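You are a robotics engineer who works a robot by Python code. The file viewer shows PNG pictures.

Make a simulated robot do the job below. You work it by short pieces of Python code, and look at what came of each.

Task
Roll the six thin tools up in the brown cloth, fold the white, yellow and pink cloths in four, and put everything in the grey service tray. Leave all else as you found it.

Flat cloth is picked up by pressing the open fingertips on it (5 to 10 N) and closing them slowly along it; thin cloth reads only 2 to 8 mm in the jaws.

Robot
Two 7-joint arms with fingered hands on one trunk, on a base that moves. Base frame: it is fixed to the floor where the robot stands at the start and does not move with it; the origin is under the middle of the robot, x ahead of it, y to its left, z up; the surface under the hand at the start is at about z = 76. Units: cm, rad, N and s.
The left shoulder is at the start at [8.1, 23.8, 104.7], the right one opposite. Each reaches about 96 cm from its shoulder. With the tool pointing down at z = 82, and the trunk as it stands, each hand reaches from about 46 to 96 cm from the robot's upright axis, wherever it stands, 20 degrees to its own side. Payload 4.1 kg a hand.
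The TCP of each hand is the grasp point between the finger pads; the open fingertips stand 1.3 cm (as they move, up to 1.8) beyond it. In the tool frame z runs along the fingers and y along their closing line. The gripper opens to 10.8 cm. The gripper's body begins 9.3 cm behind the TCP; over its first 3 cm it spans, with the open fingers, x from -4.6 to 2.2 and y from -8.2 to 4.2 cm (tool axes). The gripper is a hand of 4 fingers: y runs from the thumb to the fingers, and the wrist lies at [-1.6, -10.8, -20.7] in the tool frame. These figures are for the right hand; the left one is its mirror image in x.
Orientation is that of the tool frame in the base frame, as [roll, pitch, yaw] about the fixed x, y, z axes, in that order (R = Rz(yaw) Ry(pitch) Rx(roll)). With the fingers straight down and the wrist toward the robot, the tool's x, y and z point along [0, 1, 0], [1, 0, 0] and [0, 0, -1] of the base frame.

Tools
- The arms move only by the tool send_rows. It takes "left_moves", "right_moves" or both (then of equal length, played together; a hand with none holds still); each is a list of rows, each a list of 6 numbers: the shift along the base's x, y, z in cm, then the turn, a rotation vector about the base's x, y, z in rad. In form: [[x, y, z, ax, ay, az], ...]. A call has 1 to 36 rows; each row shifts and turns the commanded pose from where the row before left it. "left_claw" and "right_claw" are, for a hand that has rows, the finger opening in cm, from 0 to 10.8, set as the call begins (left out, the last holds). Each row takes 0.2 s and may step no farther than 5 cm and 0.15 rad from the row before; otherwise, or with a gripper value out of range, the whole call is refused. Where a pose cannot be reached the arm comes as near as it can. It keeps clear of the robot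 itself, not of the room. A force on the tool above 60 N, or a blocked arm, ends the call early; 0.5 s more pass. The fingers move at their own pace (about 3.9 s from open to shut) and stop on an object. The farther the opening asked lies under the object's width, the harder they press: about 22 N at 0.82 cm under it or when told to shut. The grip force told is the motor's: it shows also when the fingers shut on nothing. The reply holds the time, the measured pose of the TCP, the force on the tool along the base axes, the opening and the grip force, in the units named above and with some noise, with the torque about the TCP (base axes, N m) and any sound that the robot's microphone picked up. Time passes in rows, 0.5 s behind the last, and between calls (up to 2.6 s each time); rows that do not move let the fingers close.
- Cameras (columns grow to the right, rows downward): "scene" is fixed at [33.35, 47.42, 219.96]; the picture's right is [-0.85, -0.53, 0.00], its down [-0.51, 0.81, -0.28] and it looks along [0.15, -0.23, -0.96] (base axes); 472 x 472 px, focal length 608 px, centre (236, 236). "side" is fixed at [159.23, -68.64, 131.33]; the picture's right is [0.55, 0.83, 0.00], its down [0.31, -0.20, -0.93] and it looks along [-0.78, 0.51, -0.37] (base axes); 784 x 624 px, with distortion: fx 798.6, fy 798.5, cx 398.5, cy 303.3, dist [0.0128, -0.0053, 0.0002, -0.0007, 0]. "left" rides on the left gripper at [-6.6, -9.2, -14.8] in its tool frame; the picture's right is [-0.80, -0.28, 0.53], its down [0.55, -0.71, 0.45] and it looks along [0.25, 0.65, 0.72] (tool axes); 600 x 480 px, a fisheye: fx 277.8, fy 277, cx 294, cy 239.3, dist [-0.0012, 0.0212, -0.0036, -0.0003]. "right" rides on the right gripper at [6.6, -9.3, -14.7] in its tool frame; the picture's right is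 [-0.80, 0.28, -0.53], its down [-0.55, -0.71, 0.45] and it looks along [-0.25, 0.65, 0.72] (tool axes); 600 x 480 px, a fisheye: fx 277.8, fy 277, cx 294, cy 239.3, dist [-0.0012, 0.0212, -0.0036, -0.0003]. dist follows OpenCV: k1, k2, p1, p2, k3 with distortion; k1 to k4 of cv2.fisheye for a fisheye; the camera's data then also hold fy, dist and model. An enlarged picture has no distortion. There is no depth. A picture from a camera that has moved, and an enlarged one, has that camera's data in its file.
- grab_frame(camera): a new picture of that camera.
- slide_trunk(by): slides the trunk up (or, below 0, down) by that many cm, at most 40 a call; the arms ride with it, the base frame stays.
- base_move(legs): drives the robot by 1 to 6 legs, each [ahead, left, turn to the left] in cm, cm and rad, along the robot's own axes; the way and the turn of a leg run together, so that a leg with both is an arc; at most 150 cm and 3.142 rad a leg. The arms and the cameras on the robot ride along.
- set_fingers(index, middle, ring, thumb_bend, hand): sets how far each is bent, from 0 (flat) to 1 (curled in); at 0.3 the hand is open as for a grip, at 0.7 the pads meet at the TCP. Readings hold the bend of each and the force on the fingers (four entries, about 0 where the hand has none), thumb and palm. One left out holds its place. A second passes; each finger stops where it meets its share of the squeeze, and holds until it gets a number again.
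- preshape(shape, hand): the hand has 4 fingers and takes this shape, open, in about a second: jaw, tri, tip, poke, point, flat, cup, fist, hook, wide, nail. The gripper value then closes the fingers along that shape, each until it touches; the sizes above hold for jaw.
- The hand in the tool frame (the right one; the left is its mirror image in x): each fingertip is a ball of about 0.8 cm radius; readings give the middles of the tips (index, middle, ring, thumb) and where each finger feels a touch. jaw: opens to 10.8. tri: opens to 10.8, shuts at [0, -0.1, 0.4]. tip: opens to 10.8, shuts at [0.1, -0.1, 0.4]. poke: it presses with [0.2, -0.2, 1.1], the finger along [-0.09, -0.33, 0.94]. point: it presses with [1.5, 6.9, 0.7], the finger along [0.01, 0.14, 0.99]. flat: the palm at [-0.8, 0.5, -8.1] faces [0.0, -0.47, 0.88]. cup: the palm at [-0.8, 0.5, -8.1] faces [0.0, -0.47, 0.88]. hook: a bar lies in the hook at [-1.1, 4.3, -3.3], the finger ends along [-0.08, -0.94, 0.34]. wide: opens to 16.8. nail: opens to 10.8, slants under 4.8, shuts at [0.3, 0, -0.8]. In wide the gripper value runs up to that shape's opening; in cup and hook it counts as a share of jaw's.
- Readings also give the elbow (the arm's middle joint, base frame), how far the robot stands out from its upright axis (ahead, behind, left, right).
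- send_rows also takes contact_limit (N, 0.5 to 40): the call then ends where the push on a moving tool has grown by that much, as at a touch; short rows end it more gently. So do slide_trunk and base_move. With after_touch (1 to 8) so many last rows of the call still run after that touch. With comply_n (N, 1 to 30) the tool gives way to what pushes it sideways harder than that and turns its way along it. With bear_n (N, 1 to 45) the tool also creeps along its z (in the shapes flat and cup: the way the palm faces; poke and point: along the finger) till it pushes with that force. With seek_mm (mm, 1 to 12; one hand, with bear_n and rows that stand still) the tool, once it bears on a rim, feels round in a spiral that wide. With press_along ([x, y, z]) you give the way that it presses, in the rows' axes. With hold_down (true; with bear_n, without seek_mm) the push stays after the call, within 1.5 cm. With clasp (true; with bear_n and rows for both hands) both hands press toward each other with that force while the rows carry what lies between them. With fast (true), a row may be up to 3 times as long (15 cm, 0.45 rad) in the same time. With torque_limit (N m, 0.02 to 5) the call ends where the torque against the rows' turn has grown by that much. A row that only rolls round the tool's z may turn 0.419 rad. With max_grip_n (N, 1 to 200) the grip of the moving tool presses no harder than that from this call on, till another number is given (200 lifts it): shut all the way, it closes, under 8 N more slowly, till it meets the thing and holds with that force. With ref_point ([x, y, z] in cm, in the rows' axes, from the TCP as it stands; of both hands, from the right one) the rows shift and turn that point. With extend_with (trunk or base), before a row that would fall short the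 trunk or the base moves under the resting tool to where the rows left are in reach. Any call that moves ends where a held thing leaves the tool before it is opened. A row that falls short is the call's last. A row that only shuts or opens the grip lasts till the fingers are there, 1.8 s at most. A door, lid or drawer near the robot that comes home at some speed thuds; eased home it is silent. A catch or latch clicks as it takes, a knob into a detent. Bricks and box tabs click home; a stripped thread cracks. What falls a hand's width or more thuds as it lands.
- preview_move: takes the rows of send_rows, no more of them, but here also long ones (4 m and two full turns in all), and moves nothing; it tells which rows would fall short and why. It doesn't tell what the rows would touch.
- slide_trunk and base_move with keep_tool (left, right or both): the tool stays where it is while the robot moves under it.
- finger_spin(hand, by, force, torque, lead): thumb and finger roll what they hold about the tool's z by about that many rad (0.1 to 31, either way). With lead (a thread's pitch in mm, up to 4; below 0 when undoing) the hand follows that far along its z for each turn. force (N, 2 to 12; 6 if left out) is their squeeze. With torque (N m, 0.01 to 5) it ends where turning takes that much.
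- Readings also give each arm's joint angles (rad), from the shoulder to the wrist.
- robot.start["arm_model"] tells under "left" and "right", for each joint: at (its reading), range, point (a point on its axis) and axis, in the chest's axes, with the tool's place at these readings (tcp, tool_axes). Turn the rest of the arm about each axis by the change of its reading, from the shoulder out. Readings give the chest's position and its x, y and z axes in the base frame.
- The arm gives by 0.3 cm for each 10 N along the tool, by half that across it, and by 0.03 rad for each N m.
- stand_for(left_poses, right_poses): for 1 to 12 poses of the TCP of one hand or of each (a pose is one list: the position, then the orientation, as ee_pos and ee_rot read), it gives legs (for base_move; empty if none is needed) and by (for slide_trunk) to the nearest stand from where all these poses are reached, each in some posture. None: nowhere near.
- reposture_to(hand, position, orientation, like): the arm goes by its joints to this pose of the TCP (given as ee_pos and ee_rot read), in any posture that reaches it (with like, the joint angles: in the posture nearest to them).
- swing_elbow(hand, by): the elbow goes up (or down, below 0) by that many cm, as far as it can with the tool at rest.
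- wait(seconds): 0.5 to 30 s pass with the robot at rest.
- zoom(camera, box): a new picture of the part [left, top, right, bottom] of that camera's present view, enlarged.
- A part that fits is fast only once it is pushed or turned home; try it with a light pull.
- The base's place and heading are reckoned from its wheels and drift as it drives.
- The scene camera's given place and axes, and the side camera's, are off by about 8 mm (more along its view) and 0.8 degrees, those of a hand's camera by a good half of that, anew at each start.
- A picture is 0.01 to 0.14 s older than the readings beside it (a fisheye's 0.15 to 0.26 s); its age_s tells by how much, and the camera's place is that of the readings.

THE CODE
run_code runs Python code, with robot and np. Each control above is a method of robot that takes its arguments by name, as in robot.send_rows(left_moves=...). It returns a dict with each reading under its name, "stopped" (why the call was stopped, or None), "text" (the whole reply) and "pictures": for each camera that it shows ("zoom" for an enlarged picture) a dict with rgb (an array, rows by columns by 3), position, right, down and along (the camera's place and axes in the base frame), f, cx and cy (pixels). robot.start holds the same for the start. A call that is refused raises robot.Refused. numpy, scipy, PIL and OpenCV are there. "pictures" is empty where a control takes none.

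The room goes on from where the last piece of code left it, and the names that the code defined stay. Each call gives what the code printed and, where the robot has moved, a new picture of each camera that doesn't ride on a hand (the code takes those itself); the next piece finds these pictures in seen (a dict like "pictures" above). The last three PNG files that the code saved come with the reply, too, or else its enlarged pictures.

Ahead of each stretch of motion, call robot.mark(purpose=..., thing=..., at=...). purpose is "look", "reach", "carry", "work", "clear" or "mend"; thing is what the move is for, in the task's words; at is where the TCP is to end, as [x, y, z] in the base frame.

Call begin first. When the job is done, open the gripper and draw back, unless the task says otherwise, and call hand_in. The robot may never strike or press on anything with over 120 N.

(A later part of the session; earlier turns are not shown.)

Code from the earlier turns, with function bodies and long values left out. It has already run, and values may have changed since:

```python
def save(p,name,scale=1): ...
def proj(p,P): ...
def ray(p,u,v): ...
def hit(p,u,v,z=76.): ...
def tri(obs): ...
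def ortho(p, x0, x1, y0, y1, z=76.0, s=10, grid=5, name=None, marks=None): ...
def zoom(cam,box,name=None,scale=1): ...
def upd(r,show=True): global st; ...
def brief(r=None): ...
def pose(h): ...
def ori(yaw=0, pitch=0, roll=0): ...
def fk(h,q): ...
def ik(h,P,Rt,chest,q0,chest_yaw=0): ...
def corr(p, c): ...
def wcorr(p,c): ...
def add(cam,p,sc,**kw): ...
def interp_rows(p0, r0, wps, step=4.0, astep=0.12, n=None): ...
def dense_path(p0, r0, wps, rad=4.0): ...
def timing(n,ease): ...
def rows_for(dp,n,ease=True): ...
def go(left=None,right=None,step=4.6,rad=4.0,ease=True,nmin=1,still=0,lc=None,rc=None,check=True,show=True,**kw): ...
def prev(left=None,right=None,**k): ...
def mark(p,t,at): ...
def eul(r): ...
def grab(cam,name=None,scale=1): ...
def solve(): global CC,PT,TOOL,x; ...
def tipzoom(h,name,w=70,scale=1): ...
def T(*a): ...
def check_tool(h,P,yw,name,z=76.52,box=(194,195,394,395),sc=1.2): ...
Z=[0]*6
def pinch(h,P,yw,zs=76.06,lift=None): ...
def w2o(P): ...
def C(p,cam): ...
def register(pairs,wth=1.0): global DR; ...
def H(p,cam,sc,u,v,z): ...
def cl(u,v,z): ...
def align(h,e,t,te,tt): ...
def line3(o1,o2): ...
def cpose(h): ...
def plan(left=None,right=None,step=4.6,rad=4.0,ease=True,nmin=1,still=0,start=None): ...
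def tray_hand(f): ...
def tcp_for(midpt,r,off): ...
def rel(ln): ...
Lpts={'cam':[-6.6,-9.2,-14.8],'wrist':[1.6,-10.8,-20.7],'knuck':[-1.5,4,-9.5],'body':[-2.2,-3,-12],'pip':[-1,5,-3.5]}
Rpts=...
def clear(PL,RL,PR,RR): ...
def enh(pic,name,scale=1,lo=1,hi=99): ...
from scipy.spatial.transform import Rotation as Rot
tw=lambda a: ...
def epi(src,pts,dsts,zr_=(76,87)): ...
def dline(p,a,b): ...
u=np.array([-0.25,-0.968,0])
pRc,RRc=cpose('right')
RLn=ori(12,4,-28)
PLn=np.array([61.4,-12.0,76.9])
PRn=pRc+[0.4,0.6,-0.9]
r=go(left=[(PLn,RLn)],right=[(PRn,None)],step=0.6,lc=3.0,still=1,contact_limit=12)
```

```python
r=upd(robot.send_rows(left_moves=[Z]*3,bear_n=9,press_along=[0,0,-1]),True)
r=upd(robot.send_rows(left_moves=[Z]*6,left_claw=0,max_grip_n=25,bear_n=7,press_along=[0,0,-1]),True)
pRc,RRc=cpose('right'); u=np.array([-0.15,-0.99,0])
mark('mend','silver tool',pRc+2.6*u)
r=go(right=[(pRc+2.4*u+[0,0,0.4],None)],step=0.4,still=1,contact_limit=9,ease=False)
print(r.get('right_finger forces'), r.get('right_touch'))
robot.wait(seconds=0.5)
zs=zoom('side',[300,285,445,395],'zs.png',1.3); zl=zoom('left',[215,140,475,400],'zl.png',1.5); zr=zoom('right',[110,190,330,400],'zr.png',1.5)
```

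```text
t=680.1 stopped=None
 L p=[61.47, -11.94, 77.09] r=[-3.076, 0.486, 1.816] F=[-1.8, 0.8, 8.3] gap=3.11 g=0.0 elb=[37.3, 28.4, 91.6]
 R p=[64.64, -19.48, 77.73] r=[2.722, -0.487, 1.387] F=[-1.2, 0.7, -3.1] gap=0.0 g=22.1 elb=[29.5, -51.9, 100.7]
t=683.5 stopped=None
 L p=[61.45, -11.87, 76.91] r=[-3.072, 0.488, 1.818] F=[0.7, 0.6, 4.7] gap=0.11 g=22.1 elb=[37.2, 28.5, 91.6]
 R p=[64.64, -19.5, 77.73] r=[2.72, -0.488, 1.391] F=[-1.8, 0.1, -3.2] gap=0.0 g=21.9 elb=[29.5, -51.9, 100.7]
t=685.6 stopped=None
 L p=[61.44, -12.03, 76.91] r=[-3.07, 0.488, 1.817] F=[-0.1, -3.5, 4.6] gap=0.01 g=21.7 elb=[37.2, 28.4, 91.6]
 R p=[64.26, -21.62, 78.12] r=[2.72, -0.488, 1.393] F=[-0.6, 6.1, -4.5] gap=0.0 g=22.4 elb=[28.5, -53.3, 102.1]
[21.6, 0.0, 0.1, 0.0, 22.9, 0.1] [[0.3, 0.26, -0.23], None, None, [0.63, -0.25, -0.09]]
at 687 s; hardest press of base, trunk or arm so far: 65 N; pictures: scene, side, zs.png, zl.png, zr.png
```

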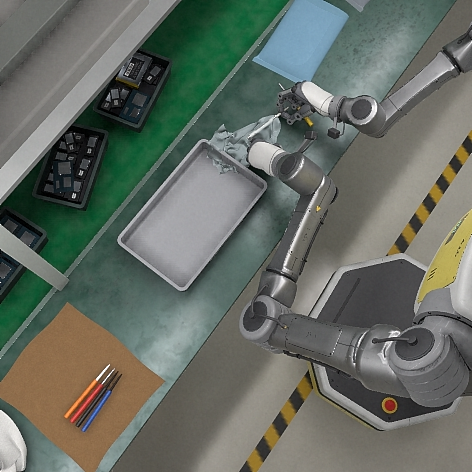

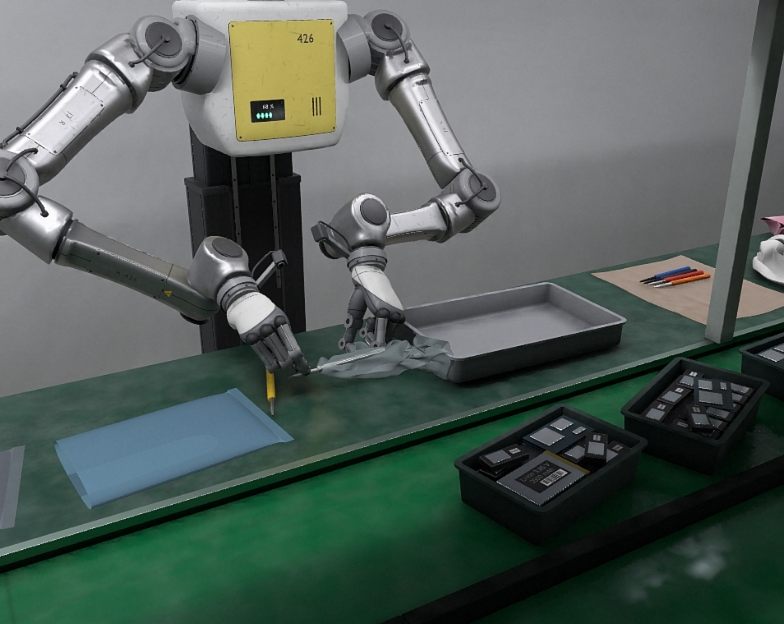

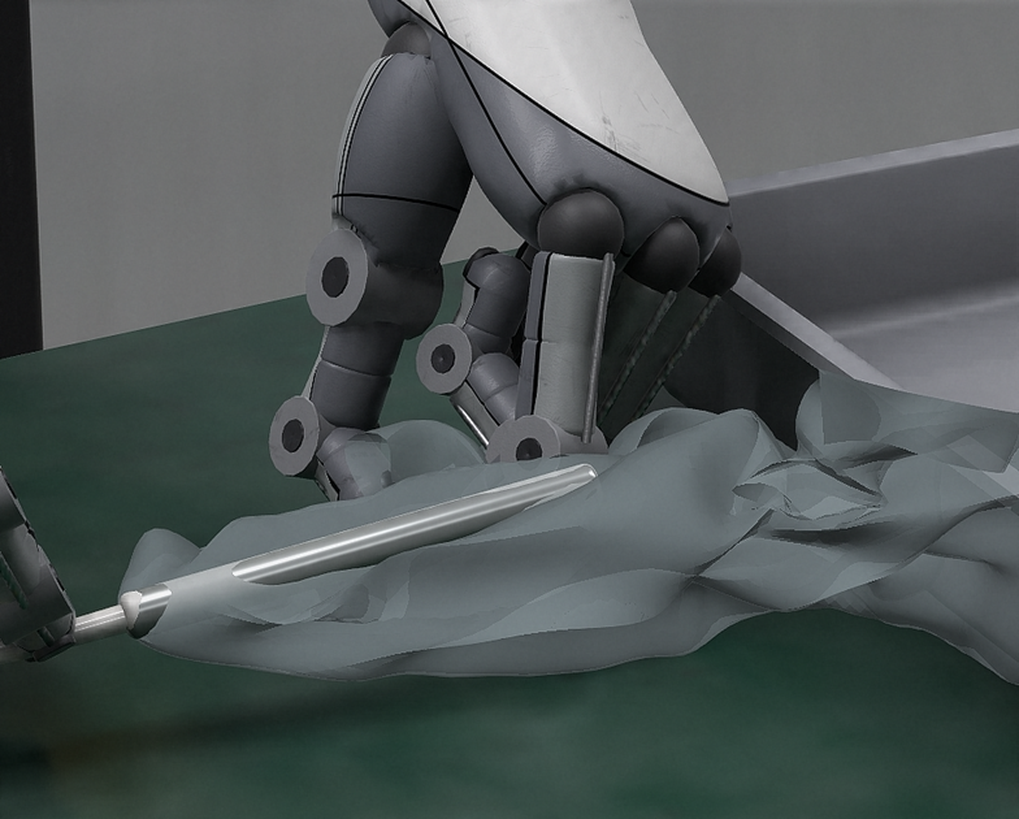

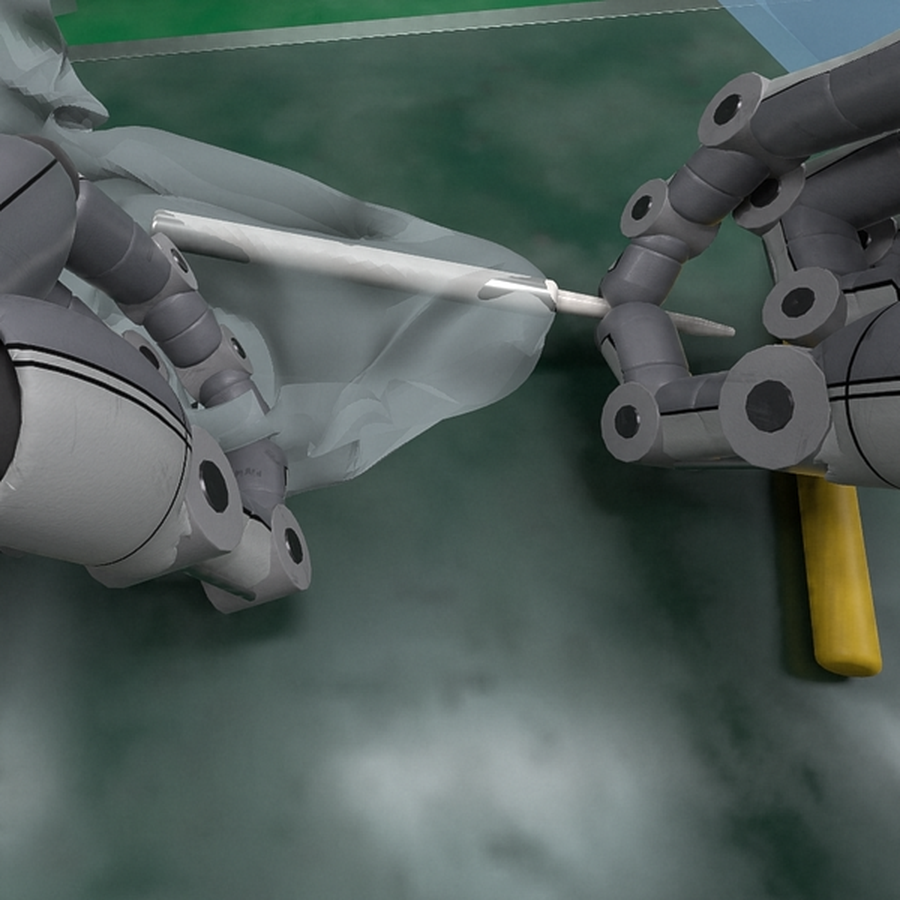

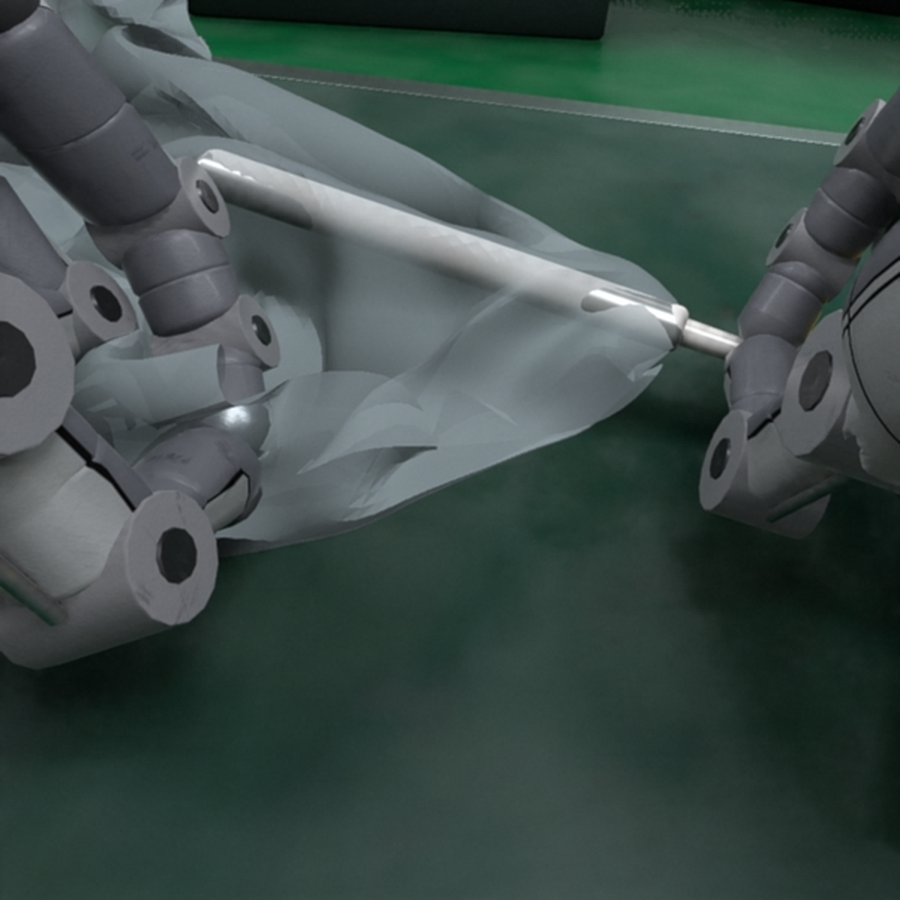

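```python
from scipy.spatial.transform import Slerp
pRc,RRc=cpose('right'); pL,RL=pose('left')
S,res=T(('side',zs,1.3,133,614),('right',zr,1.5,680,327),('left',zl,1.5,553,297)); print(S,res)
E,res=T(('side',zs,1.3,592,476),('right',zr,1.5,205,165),('left',zl,1.5,155,225)); print(E,res)
Gp=pL+RL.apply([-0.25,-0.2,-0.8]); v=Gp-S; print(Gp,v,np.linalg.norm(v),np.degrees(np.arctan2(v[1],v[0])), np.degrees(np.arctan2((E-S)[1],(E-S)[0])))
def arc(n,a1,rad1,dS,RL1,RR1,z1=0.0):
    a0=np.arctan2(v[1],v[0]); r0=np.hypot(v[0],v[1]); WL=[];WR=[]
    sl=Slerp([0,1],Rot.concatenate([RL,RL1])); sr=Slerp([0,1],Rot.concatenate([RRc,RR1]))
    for t in np.linspace(0,1,n+1)[1:]:
        a=a0+(np.radians(a1)-a0)*t; rr=r0+(rad1-r0)*min(1,3*t); Sn=S+np.array(dS)*t
        g=Sn+np.array([rr*np.cos(a),rr*np.sin(a),v[2]+(z1-v[2])*min(1,2*t)]); Rl=sl(min(1,1.3*t))
        WL.append((g-Rl.apply([-0.25,-0.2,-0.8]),Rl)); WR.append((pRc+np.array(dS)*t,sr(t)))
    return WL,WR
for o in [(-30,0,-28),(-40,0,-20),(-25,10,-25),(-45,0,-10),(-30,15,-15)]:
    WL,WR=arc(5,152,8.0,[2.3,2.0,0.8],ori(*o),RRc)
    print(o,[clear(a[0],a[1],b[0],b[1])[0] for a,b in zip(WL,WR)])
print(WL[-1][0],WR[-1][0])
sc=grab('scene'); ortho(C(sc,'scene'),50,90,-30,40,z=80.6,s=12,grid=5,name='o.png')
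```

```text
[ 64.79 -19.79  78.78] [0.16 0.1  0.18]
[67.2  -9.92 80.44] [0.05 0.09 0.09]
[ 61.26302756 -11.90948117  77.74465919] [-3.52697244  7.88051883 -1.03534081] 8.695633508698235 114.11118274386493 76.27833989008685
(-30, 0, -28) [(7.5, 'cam', 'cam'), (8.1, 'cam', 'cam'), (8.8, 'cam', 'cam'), (7.8, 'pip', 'pip'), (7.4, 'pip', 'pip')]
(-40, 0, -20) [(7.3, 'cam', 'cam'), (7.8, 'cam', 'cam'), (8.1, 'pip', 'pip'), (7.3, 'pip', 'pip'), (7.1, 'pip', 'pip')]
(-25, 10, -25) [(7.5, 'cam', 'cam'), (7.9, 'cam', 'cam'), (8.3, 'cam', 'cam'), (8.0, 'pip', 'pip'), (7.5, 'pip', 'pip')]
(-45, 0, -10) [(6.7, 'cam', 'cam'), (6.9, 'cam', 'cam'), (7.3, 'cam', 'cam'), (7.2, 'knuck', 'body'), (6.1, 'knuck', 'body')]
(-30, 15, -15) [(7.2, 'cam', 'cam'), (7.3, 'cam', 'cam'), (7.4, 'cam', 'cam'), (7.2, 'cam', 'cam'), (6.7, 'cam', 'cam')]
[ 60.02322737 -13.99263269  78.71932603] [ 66.56 -19.62  78.92]
at 690 s; hardest press of base, trunk or arm so far: 65 N; pictures: o.png
```

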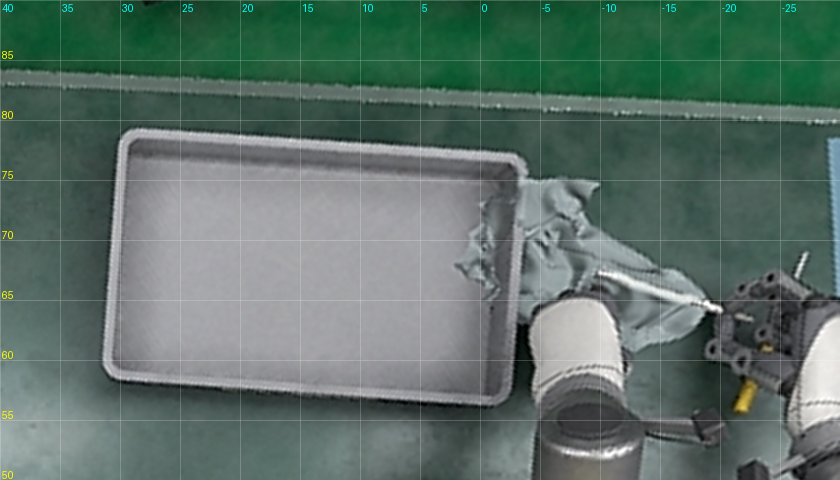

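```python
WL,WR=arc(5,152,8.1,[2.3,2.0,0.8],ori(-25,5,-27),RRc,z1=-0.8)
print([clear(a[0],a[1],b[0],b[1])[0] for a,b in zip(WL,WR)])
mark('mend','grey sleeve',WL[-1][0])
r=go(left=WL,right=WR,step=0.6,rad=3.5,still=2,contact_limit=12)
print(r.get('right_finger forces'), r.get('left_finger forces'))
robot.wait(seconds=0.5)
zs=zoom('side',[300,285,445,395],'zs.png',1.3); zl=zoom('left',[235,100,475,340],'zl.png',1.5); zr=zoom('right',[110,190,330,400],'zr.png',1.5)
```

```text
[(7.2, 'cam', 'cam'), (7.5, 'cam', 'cam'), (7.9, 'cam', 'cam'), (8.0, 'cam', 'cam'), (7.2, 'cam', 'cam')]
t=693.4 stopped=None
 L p=[60.03, -14.05, 78.06] r=[-3.044, 0.468, 1.18] F=[0.8, 3.1, 2.8] gap=0.0 g=21.7 elb=[43.0, 31.4, 99.1]
 R p=[66.62, -20.0, 78.85] r=[2.719, -0.485, 1.392] F=[-0.7, -2.8, -5.0] gap=0.0 g=22.0 elb=[30.3, -51.9, 101.5]
[35.1, 0.1, 0.0, 0.1, 30.1, 0.1] [0.0, 0.1, 0.1, 0.0, 0.0, 0.0]
at 695 s; hardest press of base, trunk or arm so far: 65 N; pictures: scene, side, zs.png, zl.png, zr.png
```

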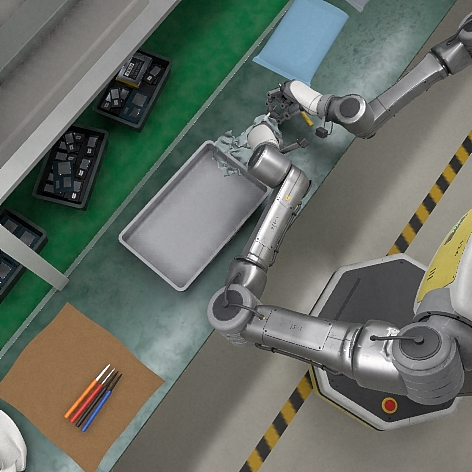

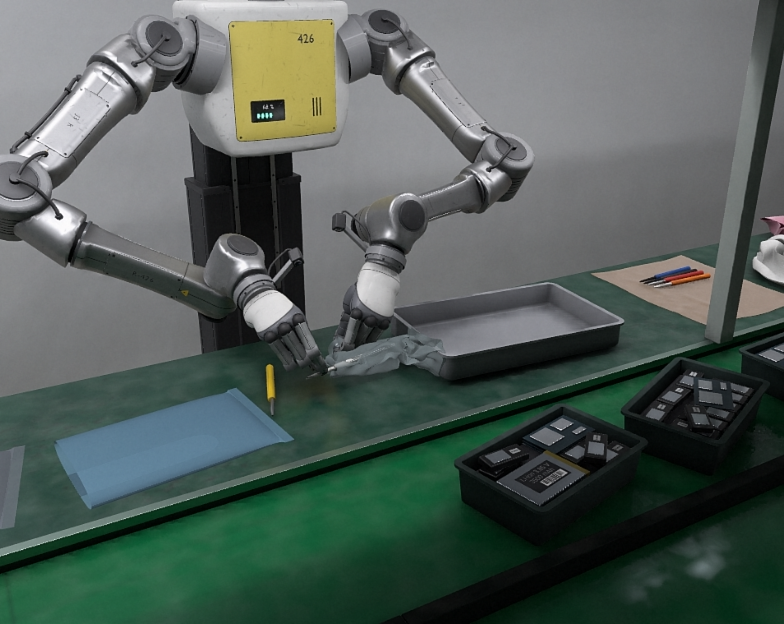

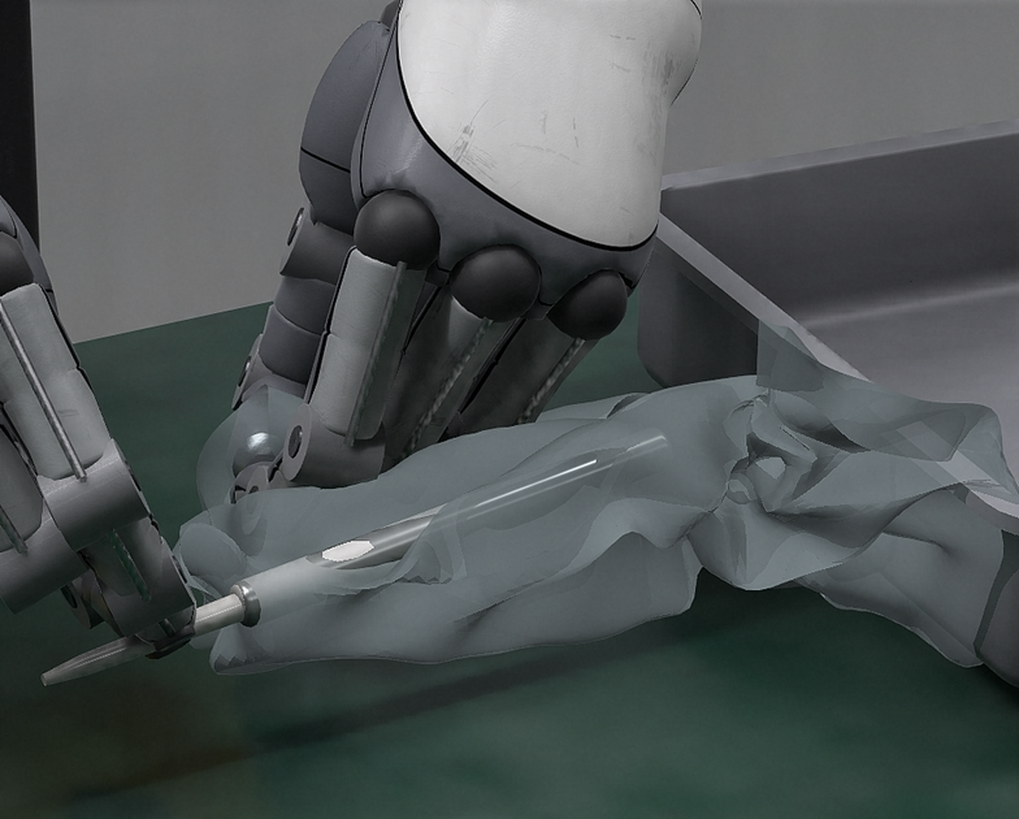

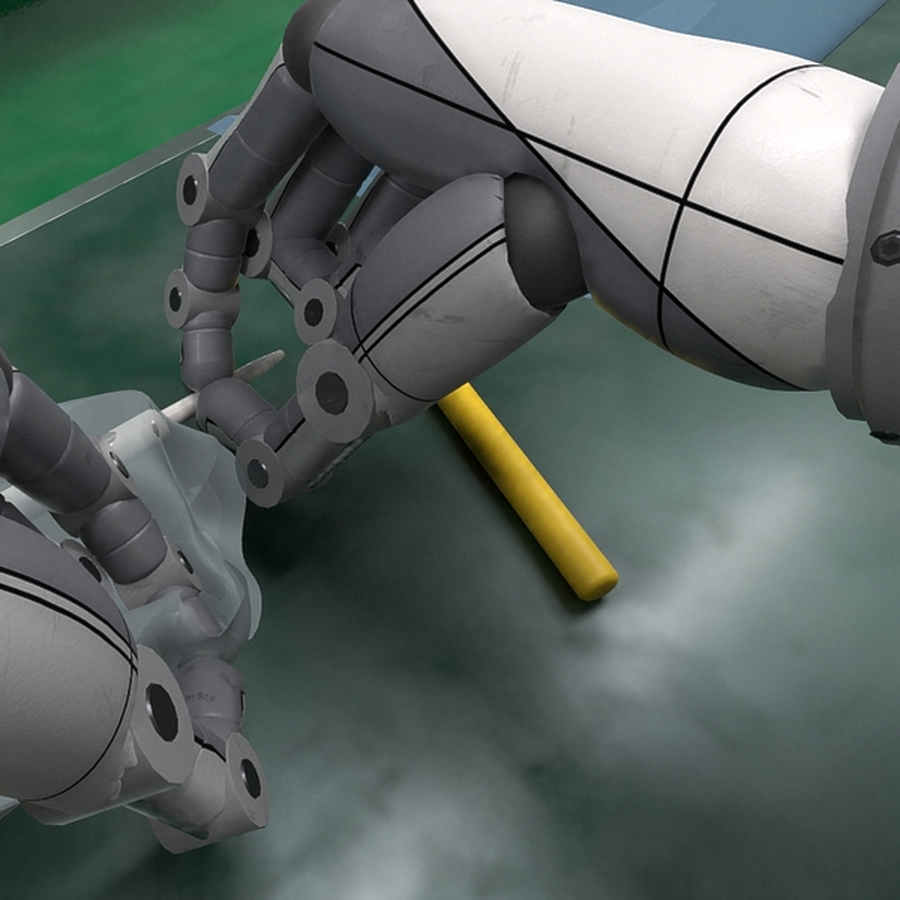

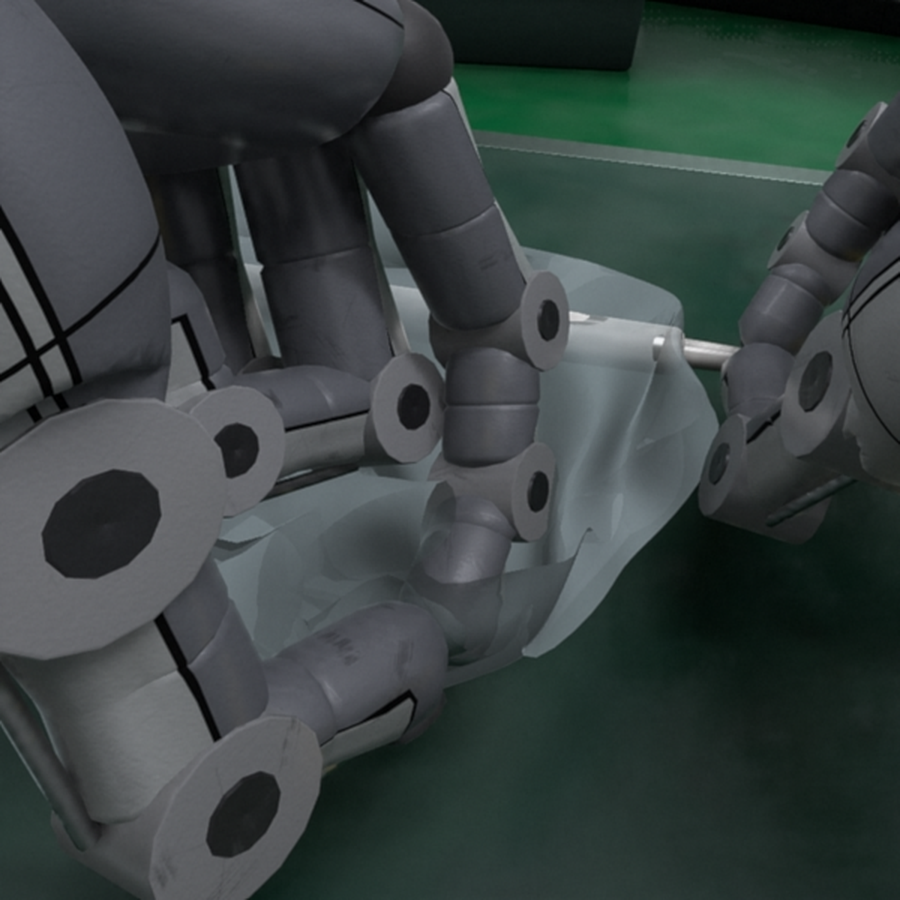

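```python
S,res=T(('side',zs,1.3,240,605),('right',zr,1.5,684,347),('left',zl,1.5,163,420)); print(S,res)
Tp,res=T(('side',zs,1.3,45,678),('left',zl,1.5,283,354)); print(Tp,res)
d=(S-Tp)/np.linalg.norm(S-Tp); print(d,np.degrees(np.arctan2(d[1],d[0])),S+10.45*d)
def zoomat(cam,P,half,name=None,scale=1,enhance=False):
    p=grab(cam); u_,v_=np.array(proj(C(p,cam),np.array(P,float))).ravel(); h_,w_=p['rgb'].shape[:2]
    u_=min(max(u_,half),w_-half); v_=min(max(v_,half),h_-half)
    z=zoom(cam,[int(u_-half),int(v_-half),int(u_+half),int(v_+half)],name,scale)
    if enhance and name: enh(z,name,scale,1,98)
    return z
za=zoomat('left',S,45,'a.png',1.4,True); zb=zoomat('right',S,50,'b.png',1.4,True); zc=zoomat('side',S,28,'c.png',1.1,True)
```

```text
[ 66.58 -18.17  79.33] [0.12 0.02 0.12]
[ 66.47 -22.6   78.82] [0.1 0.1]
[0.02466027 0.99313625 0.11433397] 88.57759798632203 [66.8376998  -7.79172617 80.52478999]
at 700 s; hardest press of base, trunk or arm so far: 65 N; pictures: a.png, b.png, c.png
```

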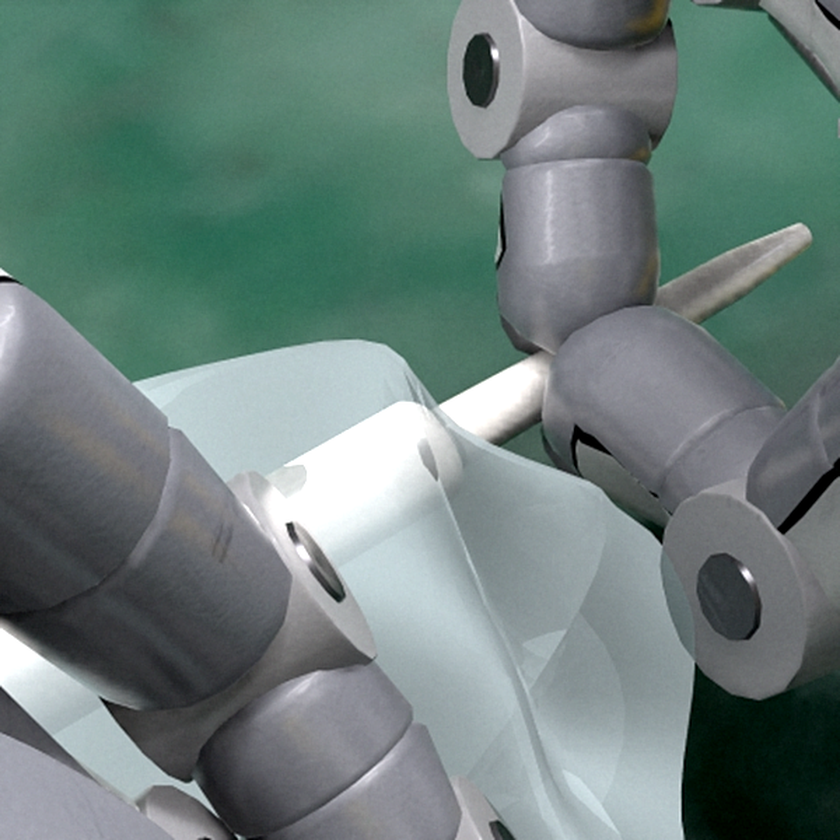

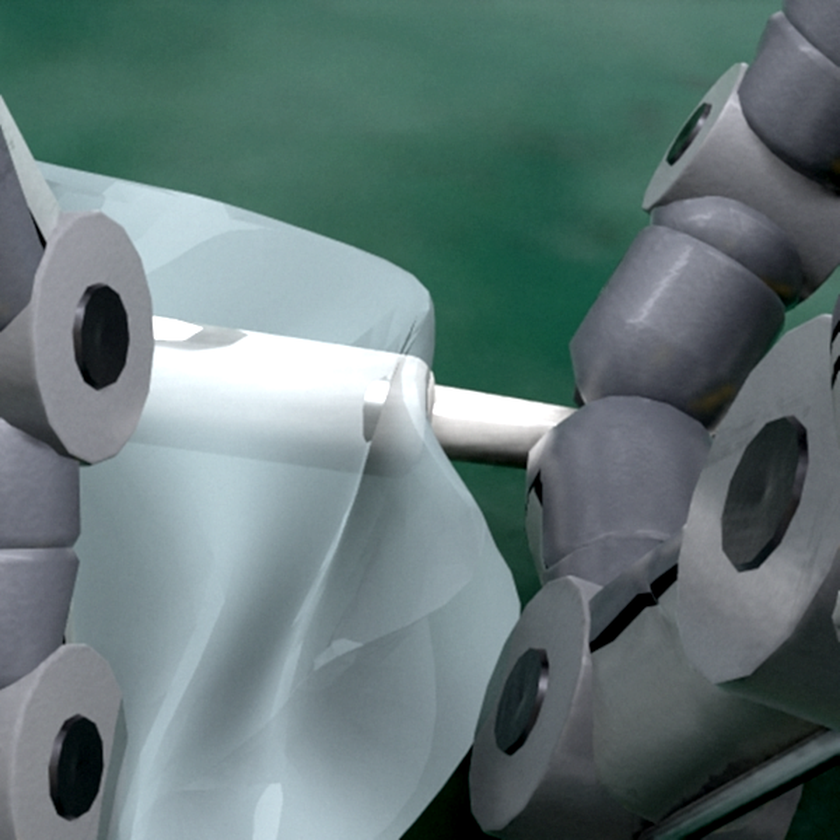

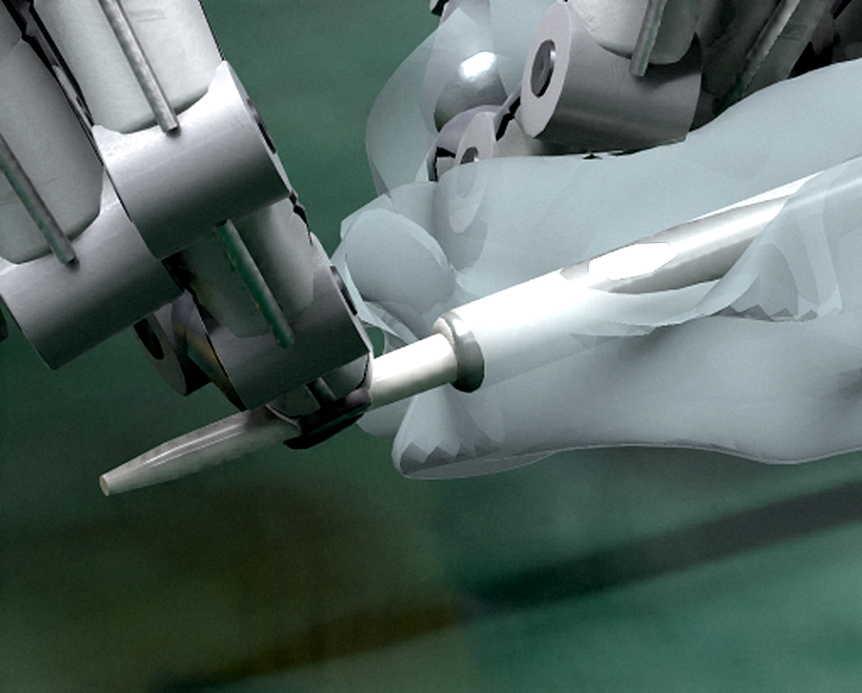

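```python
pRc,RRc=cpose('right'); pL,RL=cpose('left')
WL=[(np.array([61.2,-13.2,82.0]),ori(-15,3,-27)),(np.array([62.6,-9.3,83.6]),ori(-5,0,-25)),(np.array([63.2,-5.6,84.6]),ori(-5,0,-25))]
print([clear(a[0],a[1],pRc,RRc)[0] for a in WL])
mark('mend','grey sleeve',WL[-1][0])
r=go(left=WL,step=0.5,rad=3.5,still=2,contact_limit=18,ease=False)
print(r.get('right_finger forces'), r.get('right_touch'))
r=upd(robot.wait(seconds=0.5),True)
zs=zoom('side',[300,265,465,395],'zs.png',1.3); zl=zoom('left',[235,170,475,370],'zl.png',1.5); zr=zoom('right',[70,150,330,400],'zr.png',1.5)
```

```text
[(8.9, 'pip', 'pip'), (12.3, 'cam', 'cam'), (15.6, 'cam', 'cam')]
t=706.5 stopped=stopped in row 32 (left hand): the force on the tool changed by as much as was asked; the commanded pose now lies on the row's line, as far along as the tool got
 L p=[62.86, -7.24, 84.12] r=[-3.13, 0.433, 1.478] F=[1.1, -5.7, -2.1] gap=0.0 g=22.1 elb=[41.5, 35.8, 98.8]
 R p=[66.47, -19.01, 79.38] r=[2.719, -0.5, 1.404] F=[-2.4, 6.1, 0.6] gap=0.0 g=10.0 elb=[30.5, -51.7, 101.4]
[32.7, 0.0, 0.0, 0.1, 26.9, 0.0] [[0.16, 0.2, -0.08], None, None, [0.39, -0.07, -0.21]]
t=707.0 stopped=None
 L p=[62.85, -7.22, 84.14] r=[-3.134, 0.44, 1.483] F=[1.8, -7.4, -1.5] gap=0.0 g=22.3 elb=[41.3, 35.9, 98.6]
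 R p=[66.46, -18.98, 79.42] r=[2.719, -0.5, 1.404] F=[-2.5, 6.3, 1.0] gap=0.0 g=4.8 elb=[30.5, -51.8, 101.4]
at 708 s; hardest press of base, trunk or arm so far: 65 N; pictures: scene, side, zs.png, zl.png, zr.png
```

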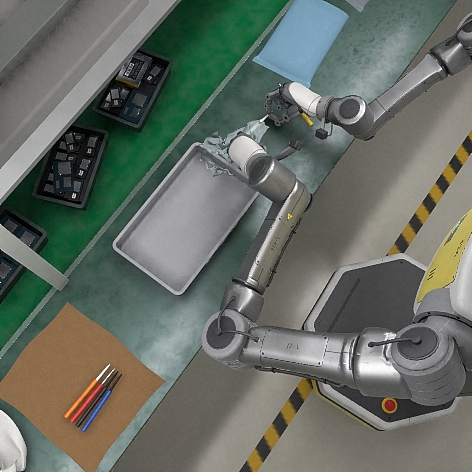

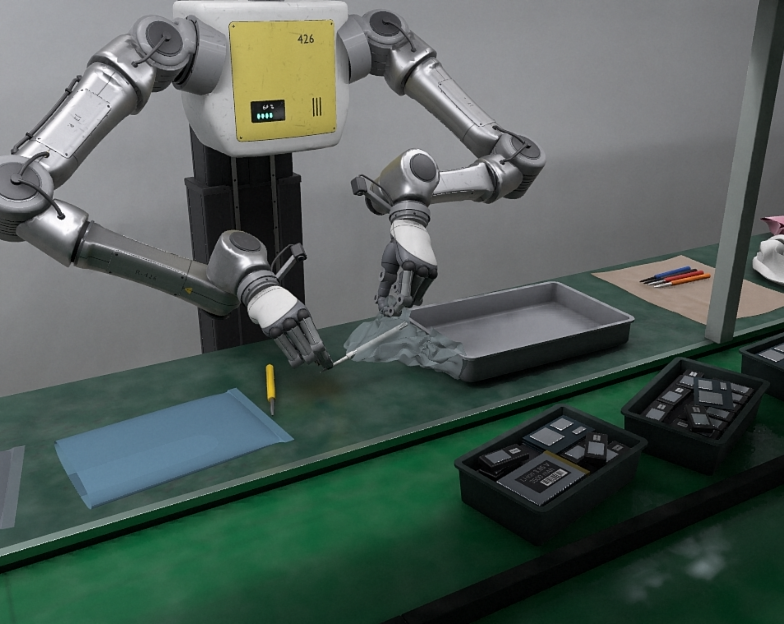

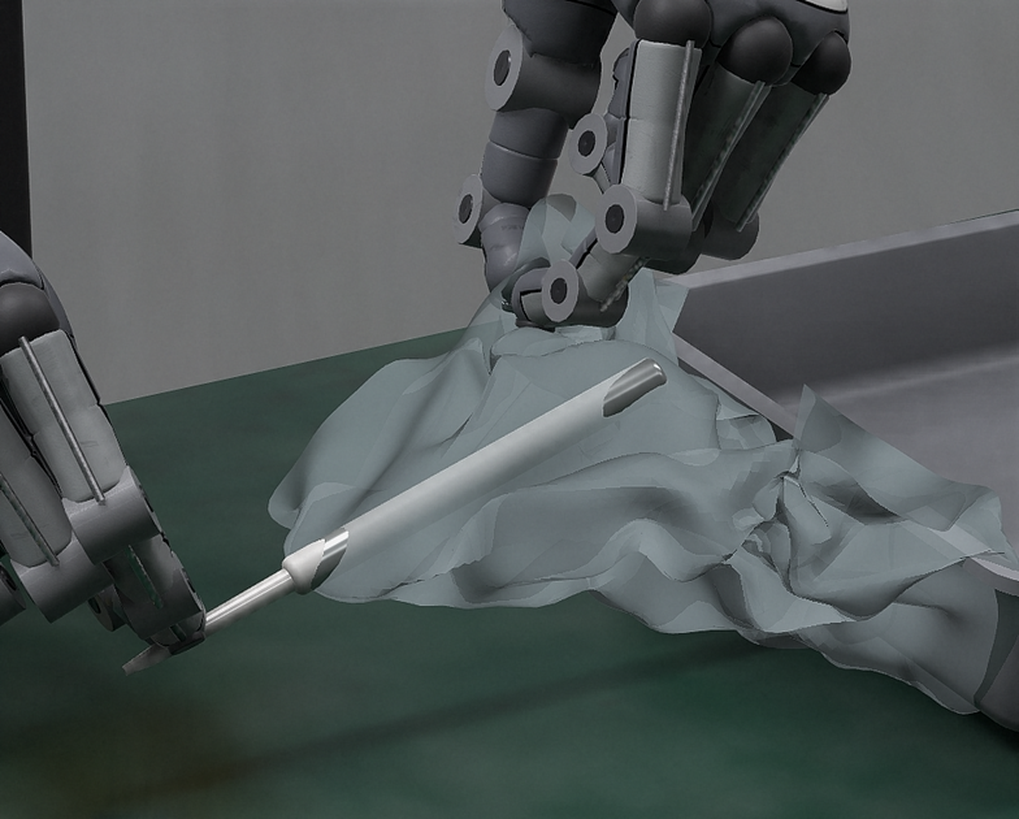

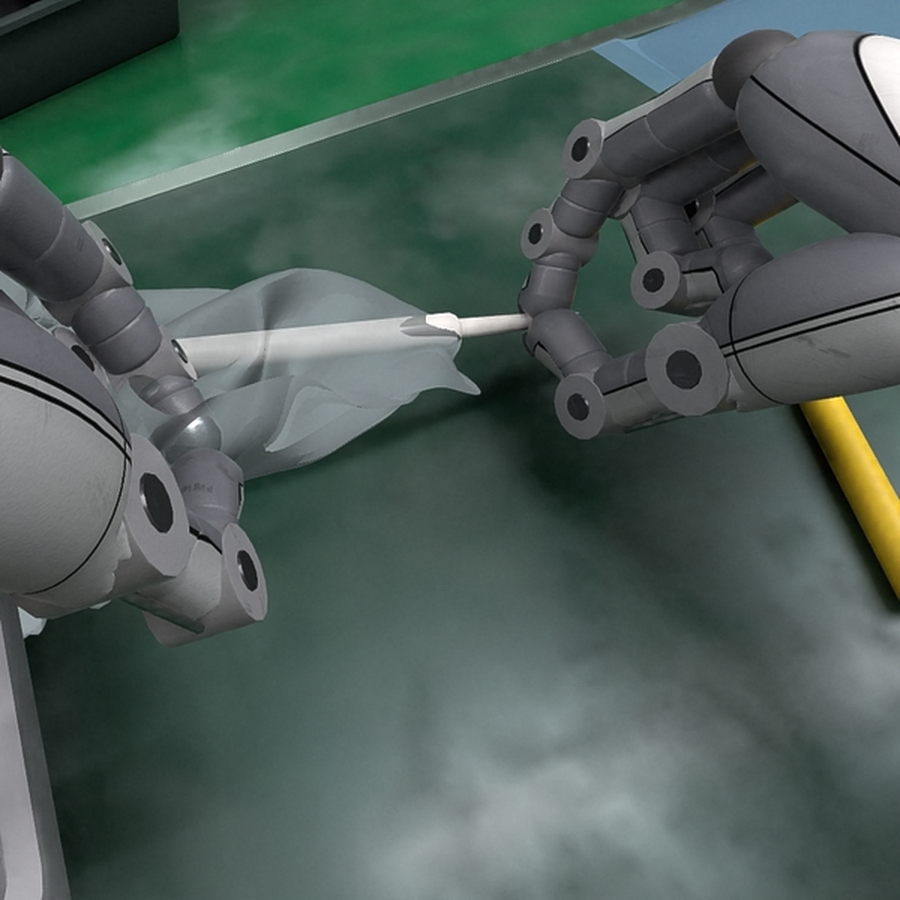

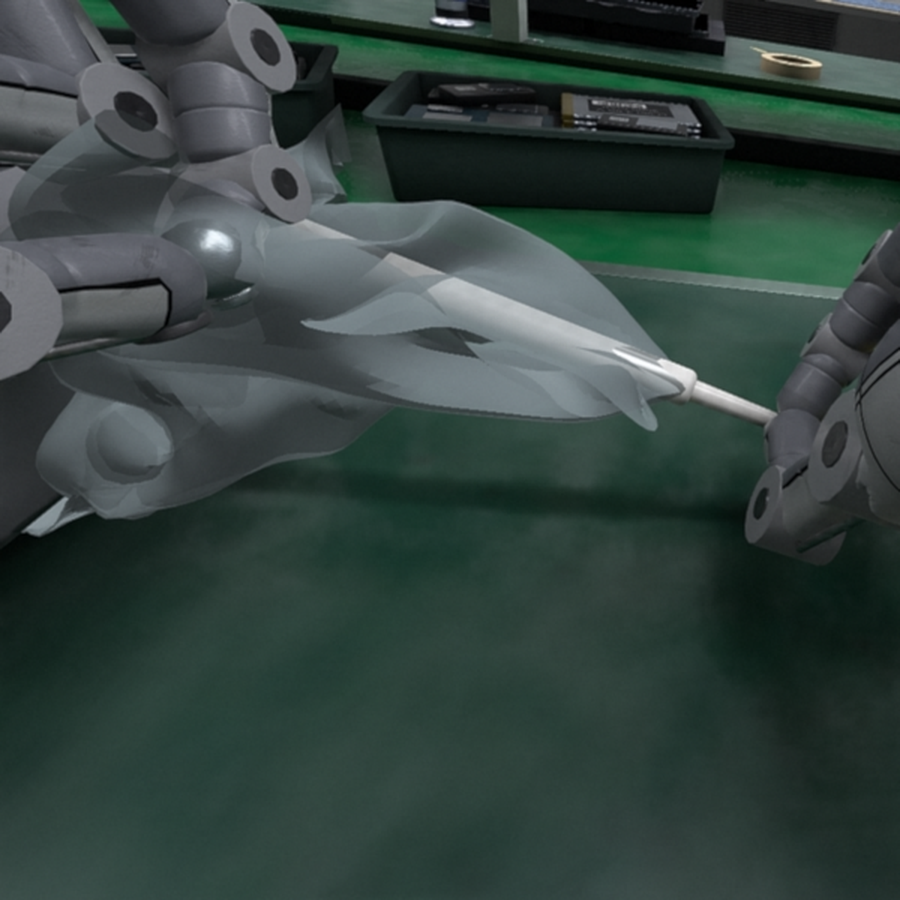

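```python
print(Lpts,Rpts)
S,res=T(('side',zs,1.3,295,575),('right',zr,1.5,693,386),('left',zl,1.5,459,325)); print(S,res)
E,res=T(('side',zs,1.3,657,372),('left',zl,1.5,100,360)); print(E,res)
print(T(('side',zs,1.3,272,508),('right',zr,1.5,653,430),('left',zl,1.5,479,392)))
# sphere model of the right hand in nail shape (x mirrored for left): centre, radius
def spheres(gap):
    g=gap/2
    return [([0.35,0.5+g,-0.75],0.85),([0.45,2.2+g,-1.6],1.0),([0.7,3.6+0.7*g,-3.9],1.1),([0.8,3.6+0.3*g,-6.5],1.1),([0.8,3.4,-9],1.4),
            ([0.2,-0.9-g,-0.9],0.85),([0.0,-2.9-g,-1.7],1.05),([-0.3,-3.6-0.7*g,-5.4],1.5),([-0.6,-3.6,-9],2.0),
            ([-1.1,3.1,-2.9],1.05),([-3.2,3.0,-2.9],1.05),([-3.0,3.2,-8.5],1.4),([-1.2,-1,-12],3.6),([-1.4,-5,-15.5],3.6),([-1.6,-10.8,-20.7],5.0),
            ([6.6,-9.3,-14.7],2.0),([4.3,-9.5,-16.8],0.8)]
def world(h,P,R,gap=0):
    sp=spheres(gap); c=np.array([s[0] for s in sp],float); rr=np.array([s[1] for s in sp])
    if h=='left': c[:,0]*=-1
    return P+R.apply(c),rr
def gapLR(PL,RL,gl,PR,RR,gr):
    a,ra=world('left',PL,RL,gl); b,rb=world('right',PR,RR,gr)
    D=np.linalg.norm(a[:,None]-b[None],axis=2)-ra[:,None]-rb[None]; i,j=np.unravel_index(D.argmin(),D.shape); return round(float(D.min()),1),int(i),int(j)
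# tool lying along azimuth 82, pinch at origin
dd=np.array([np.cos(np.radians(82)),np.sin(np.radians(82)),0]); nn=np.array([-dd[1],dd[0],0])
out=[]
for rr_ in [28,35,42]:
  zR={28:76.75,35:77.05,42:77.45}[rr_]
  for tw_ in [-22,0,15]:
    RRn=Rot.from_rotvec(np.radians(tw_)*dd)*ori(-12,0,rr_); PR=np.array([66.3,-19,zR])
    S_=np.array([66.3,-19,76.7])+2.8*dd
    for yw in range(-40,41,10):
      for pt in [-20,-10,0,10]:
        for rl in [-30,-20,-10]:
            RLn=ori(yw,pt,rl); idx=S_+1.5*nn+0.2*dd; idx[2]=77.1
            PLn=idx-RLn.apply([-0.35,1.75,-0.75])
            a,ra=world('left',PLn,RLn,2.5)
            low=(a[:,2]-ra)[[1,2,6,9,10]].min()-76.06
            dh=min(dline(a[k],S_,S_+10.45*dd)-ra[k]-0.5 for k in [1,2,9,10])
            g=min(gapLR(PLn,RLn,2.5,PR,RRn,0),gapLR(PLn,RLn,0,PR,RRn,0))
            if low>0.2 and dh>0.15 and abs(a[5,2]-a[0,2])<0.8: out.append((g,rr_,tw_,yw,pt,rl,round(low,1),round(dh,1)))
for x in sorted(out,reverse=True)[:15]: print(x)
```

```text
{'cam': [-6.6, -9.2, -14.8], 'wrist': [1.6, -10.8, -20.7], 'knuck': [-1.5, 4, -9.5], 'body': [-2.2, -3, -12], 'pip': [-1, 5, -3.5]} {'cam': [6.6, -9.3, -14.7], 'wrist': [-1.6, -10.8, -20.7], 'knuck': [1.5, 4, -9.5], 'knuckr': [-4, 4, -9.5], 'body': [2.2, -3, -12], 'pip': [1, 5, -3.5]}
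[ 66.77 -16.08  80.65] [0.18 0.09 0.2 ]
[67.72 -6.23 84.01] [0.07 0.07]
(array([ 64.22, -15.16,  81.15]), array([0.08, 0.06, 0.09]))
at 708 s; hardest press of base, trunk or arm so far: 65 N; pictures: none, as the robot has not moved
```

```python
out=[]
for rr_ in [28,35,42]:
  zR={28:76.75,35:77.05,42:77.45}[rr_]
  for tw_ in [-22,0,15]:
    RRn=Rot.from_rotvec(np.radians(tw_)*dd)*ori(-12,0,rr_); PR=np.array([66.3,-19,zR])
    S_=np.array([66.3,-19,76.7])+2.9*dd
    for yw in range(-40,61,10):
      for pt in [-15,-8,0,8]:
        for rl in [-30,-22,-15,-8]:
            RLn=ori(yw,pt,rl); idx=S_+1.9*nn+0.5*dd; idx[2]=77.0
            PLn=idx-RLn.apply([-0.35,1.5,-0.75])
            a,ra=world('left',PLn,RLn,2.0)
            low=(a[:,2]-ra)[[1,2,6,9,10]].min()-76.06
            dh=min(dline(a[k],S_,S_+10.45*dd)-ra[k]-0.45 for k in [1,2,9,10])
            g=min(gapLR(PLn,RLn,2.0,PR,RRn,0),gapLR(PLn,RLn,0,PR,RRn,0))
            if low>0.0 and dh>-0.2 and abs(a[5,2]-a[0,2])<0.8: out.append((g,rr_,tw_,yw,pt,rl,round(low,1),round(dh,1)))
for x in sorted(out,reverse=True)[:25]: print(x)
```

```text
((2.3, 1, 5), 42, 15, 20, -8, -8, np.float64(0.0), np.float64(0.0))
((2.2, 1, 5), 42, 15, 10, -8, -8, np.float64(0.0), np.float64(-0.0))
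((2.1, 15, 14), 35, 15, 20, -8, -8, np.float64(0.0), np.float64(0.0))
((2.1, 1, 5), 42, 15, 0, -8, -8, np.float64(0.0), np.float64(-0.0))
((2.1, 1, 5), 35, 15, 10, -8, -8, np.float64(0.0), np.float64(-0.0))
((2.0, 15, 14), 28, 15, 20, -8, -8, np.float64(0.0), np.float64(0.0))
((2.0, 1, 5), 35, 15, 0, -8, -8, np.float64(0.0), np.float64(-0.0))
((2.0, 1, 5), 28, 15, 10, -8, -8, np.float64(0.0), np.float64(-0.0))
((1.9, 1, 5), 28, 15, 0, -8, -8, np.float64(0.0), np.float64(-0.0))
((1.9, 1, 0), 42, 15, -10, -8, -8, np.float64(0.0), np.float64(-0.0))
((1.9, 1, 0), 42, 0, -10, -8, -8, np.float64(0.0), np.float64(-0.0))
((1.8, 1, 5), 35, 15, -10, -8, -8, np.float64(0.0), np.float64(-0.0))
((1.8, 1, 0), 35, 0, -10, -8, -8, np.float64(0.0), np.float64(-0.0))
((1.7, 15, 15), 35, 15, 30, 0, -22, np.float64(0.6), np.float64(-0.1))
((1.7, 5, 6), 28, 15, 30, 0, -22, np.float64(0.6), np.float64(-0.1))
((1.7, 1, 5), 42, 15, -20, -8, -8, np.float64(0.0), np.float64(-0.0))
((1.7, 1, 5), 28, 15, -10, -8, -8, np.float64(0.0), np.float64(-0.0))
((1.7, 1, 0), 28, 0, -10, -8, -8, np.float64(0.0), np.float64(-0.0))
((1.6, 1, 0), 42, 0, -20, -8, -8, np.float64(0.0), np.float64(-0.0))
((1.6, 1, 0), 42, -22, -20, -8, -8, np.float64(0.0), np.float64(-0.0))
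((1.5, 1, 5), 35, 15, -20, -8, -8, np.float64(0.0), np.float64(-0.0))
((1.5, 1, 0), 35, 0, -20, -8, -8, np.float64(0.0), np.float64(-0.0))
((1.5, 1, 0), 28, 0, -20, -8, -8, np.float64(0.0), np.float64(-0.0))
((1.4, 15, 15), 42, 15, 30, 0, -22, np.float64(0.6), np.float64(-0.1))
((1.4, 15, 15), 42, 0, 0, -8, -8, np.float64(0.0), np.float64(-0.0))
at 708 s; hardest press of base, trunk or arm so far: 65 N; pictures: none, as the robot has not moved
```

```python
pRc,RRc=cpose('right'); pL,RL=cpose('left')
RRn=Rot.from_rotvec(np.radians(15)*dd)*ori(-12,0,30)
RLn=ori(10,-6,-8)
L1=(np.array([62.6,-9.8,83.0]),ori(0,-3,-20)); L2=(np.array([61.5,-11,80.5]),ori(8,-8,-14)); L3=(np.array([60.2,-12.3,77.6]),ori(15,-8,-12))
R1=(np.array([66.5,-19.1,79.2]),RRc); R2=(np.array([66.6,-19.1,78.6]),RRn); R3=(np.array([66.8,-19.1,76.75]),RRn)
sl=Slerp([0,1],Rot.concatenate([RRc,RRn]))
print([gapLR(L1[0],L1[1],0,R1[0],sl(t),0) for t in [0,.33,.66,1]],gapLR(*L2,0,*R2,0),gapLR(*L3,0,*R3,0))
mark('mend','silver tool',R3[0])
r=go(left=[L1],right=[R1],step=0.8,rc=0,max_grip_n=25)
r=go(left=[L1,L2],right=[(R2[0]+[0,0,0.4],RRn),R2],step=0.9,rad=4)
print(r.get('right_finger forces'), r.get('right_touch'))
r=go(left=[L3],right=[R3],step=0.5,still=2,contact_limit=14)
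print(r.get('right_finger forces'), r.get('right_touch'))
robot.wait(seconds=0.5)
zs=zoom('side',[300,285,445,395],'zs.png',1.3); zl=zoom('left',[235,150,475,370],'zl.png',1.5); zr=zoom('right',[110,190,350,420],'zr.png',1.5)
```

```text
[(5.0, 15, 15), (4.1, 15, 15), (5.4, 15, 15), (8.0, 0, 6)] (6.7, 0, 6) (5.8, 1, 6)
t=709.6 stopped=None
 L p=[62.71, -9.57, 83.07] r=[3.086, 0.347, 1.552] F=[0.3, 1.3, 1.7] gap=0.0 g=22.0 elb=[41.7, 31.6, 97.3]
 R p=[66.56, -19.39, 79.04] r=[2.72, -0.496, 1.399] F=[-0.4, 0.8, -1.1] gap=0.0 g=5.4 elb=[30.4, -51.8, 101.3]
t=712.8 stopped=None
 L p=[61.48, -11.06, 80.47] r=[2.996, 0.24, 1.676] F=[0.4, 2.0, 2.4] gap=0.0 g=21.4 elb=[41.0, 26.9, 95.5]
 R p=[66.55, -19.11, 78.68] r=[-2.848, -0.486, 1.216] F=[1.7, -0.9, -1.0] gap=0.0 g=22.2 elb=[37.2, -51.8, 113.2]
[21.4, 0.0, 0.0, 0.0, 21.4, 0.0] [[-0.16, 0.41, 0.14], None, None, [-0.21, -0.15, 0.06]]
t=715.5 stopped=None
 L p=[60.17, -12.27, 77.7] r=[2.997, 0.207, 1.799] F=[0.1, 1.7, 2.8] gap=0.0 g=21.9 elb=[39.8, 23.4, 93.9]
 R p=[66.8, -19.07, 76.77] r=[-2.844, -0.487, 1.219] F=[1.7, -1.0, 0.0] gap=0.0 g=22.2 elb=[37.7, -51.2, 112.3]
[0.0, 0.0, 0.0, 0.1, 0.0, 0.1] None
at 717 s; hardest press of base, trunk or arm so far: 65 N; pictures: scene, side, zs.png, zl.png, zr.png
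```

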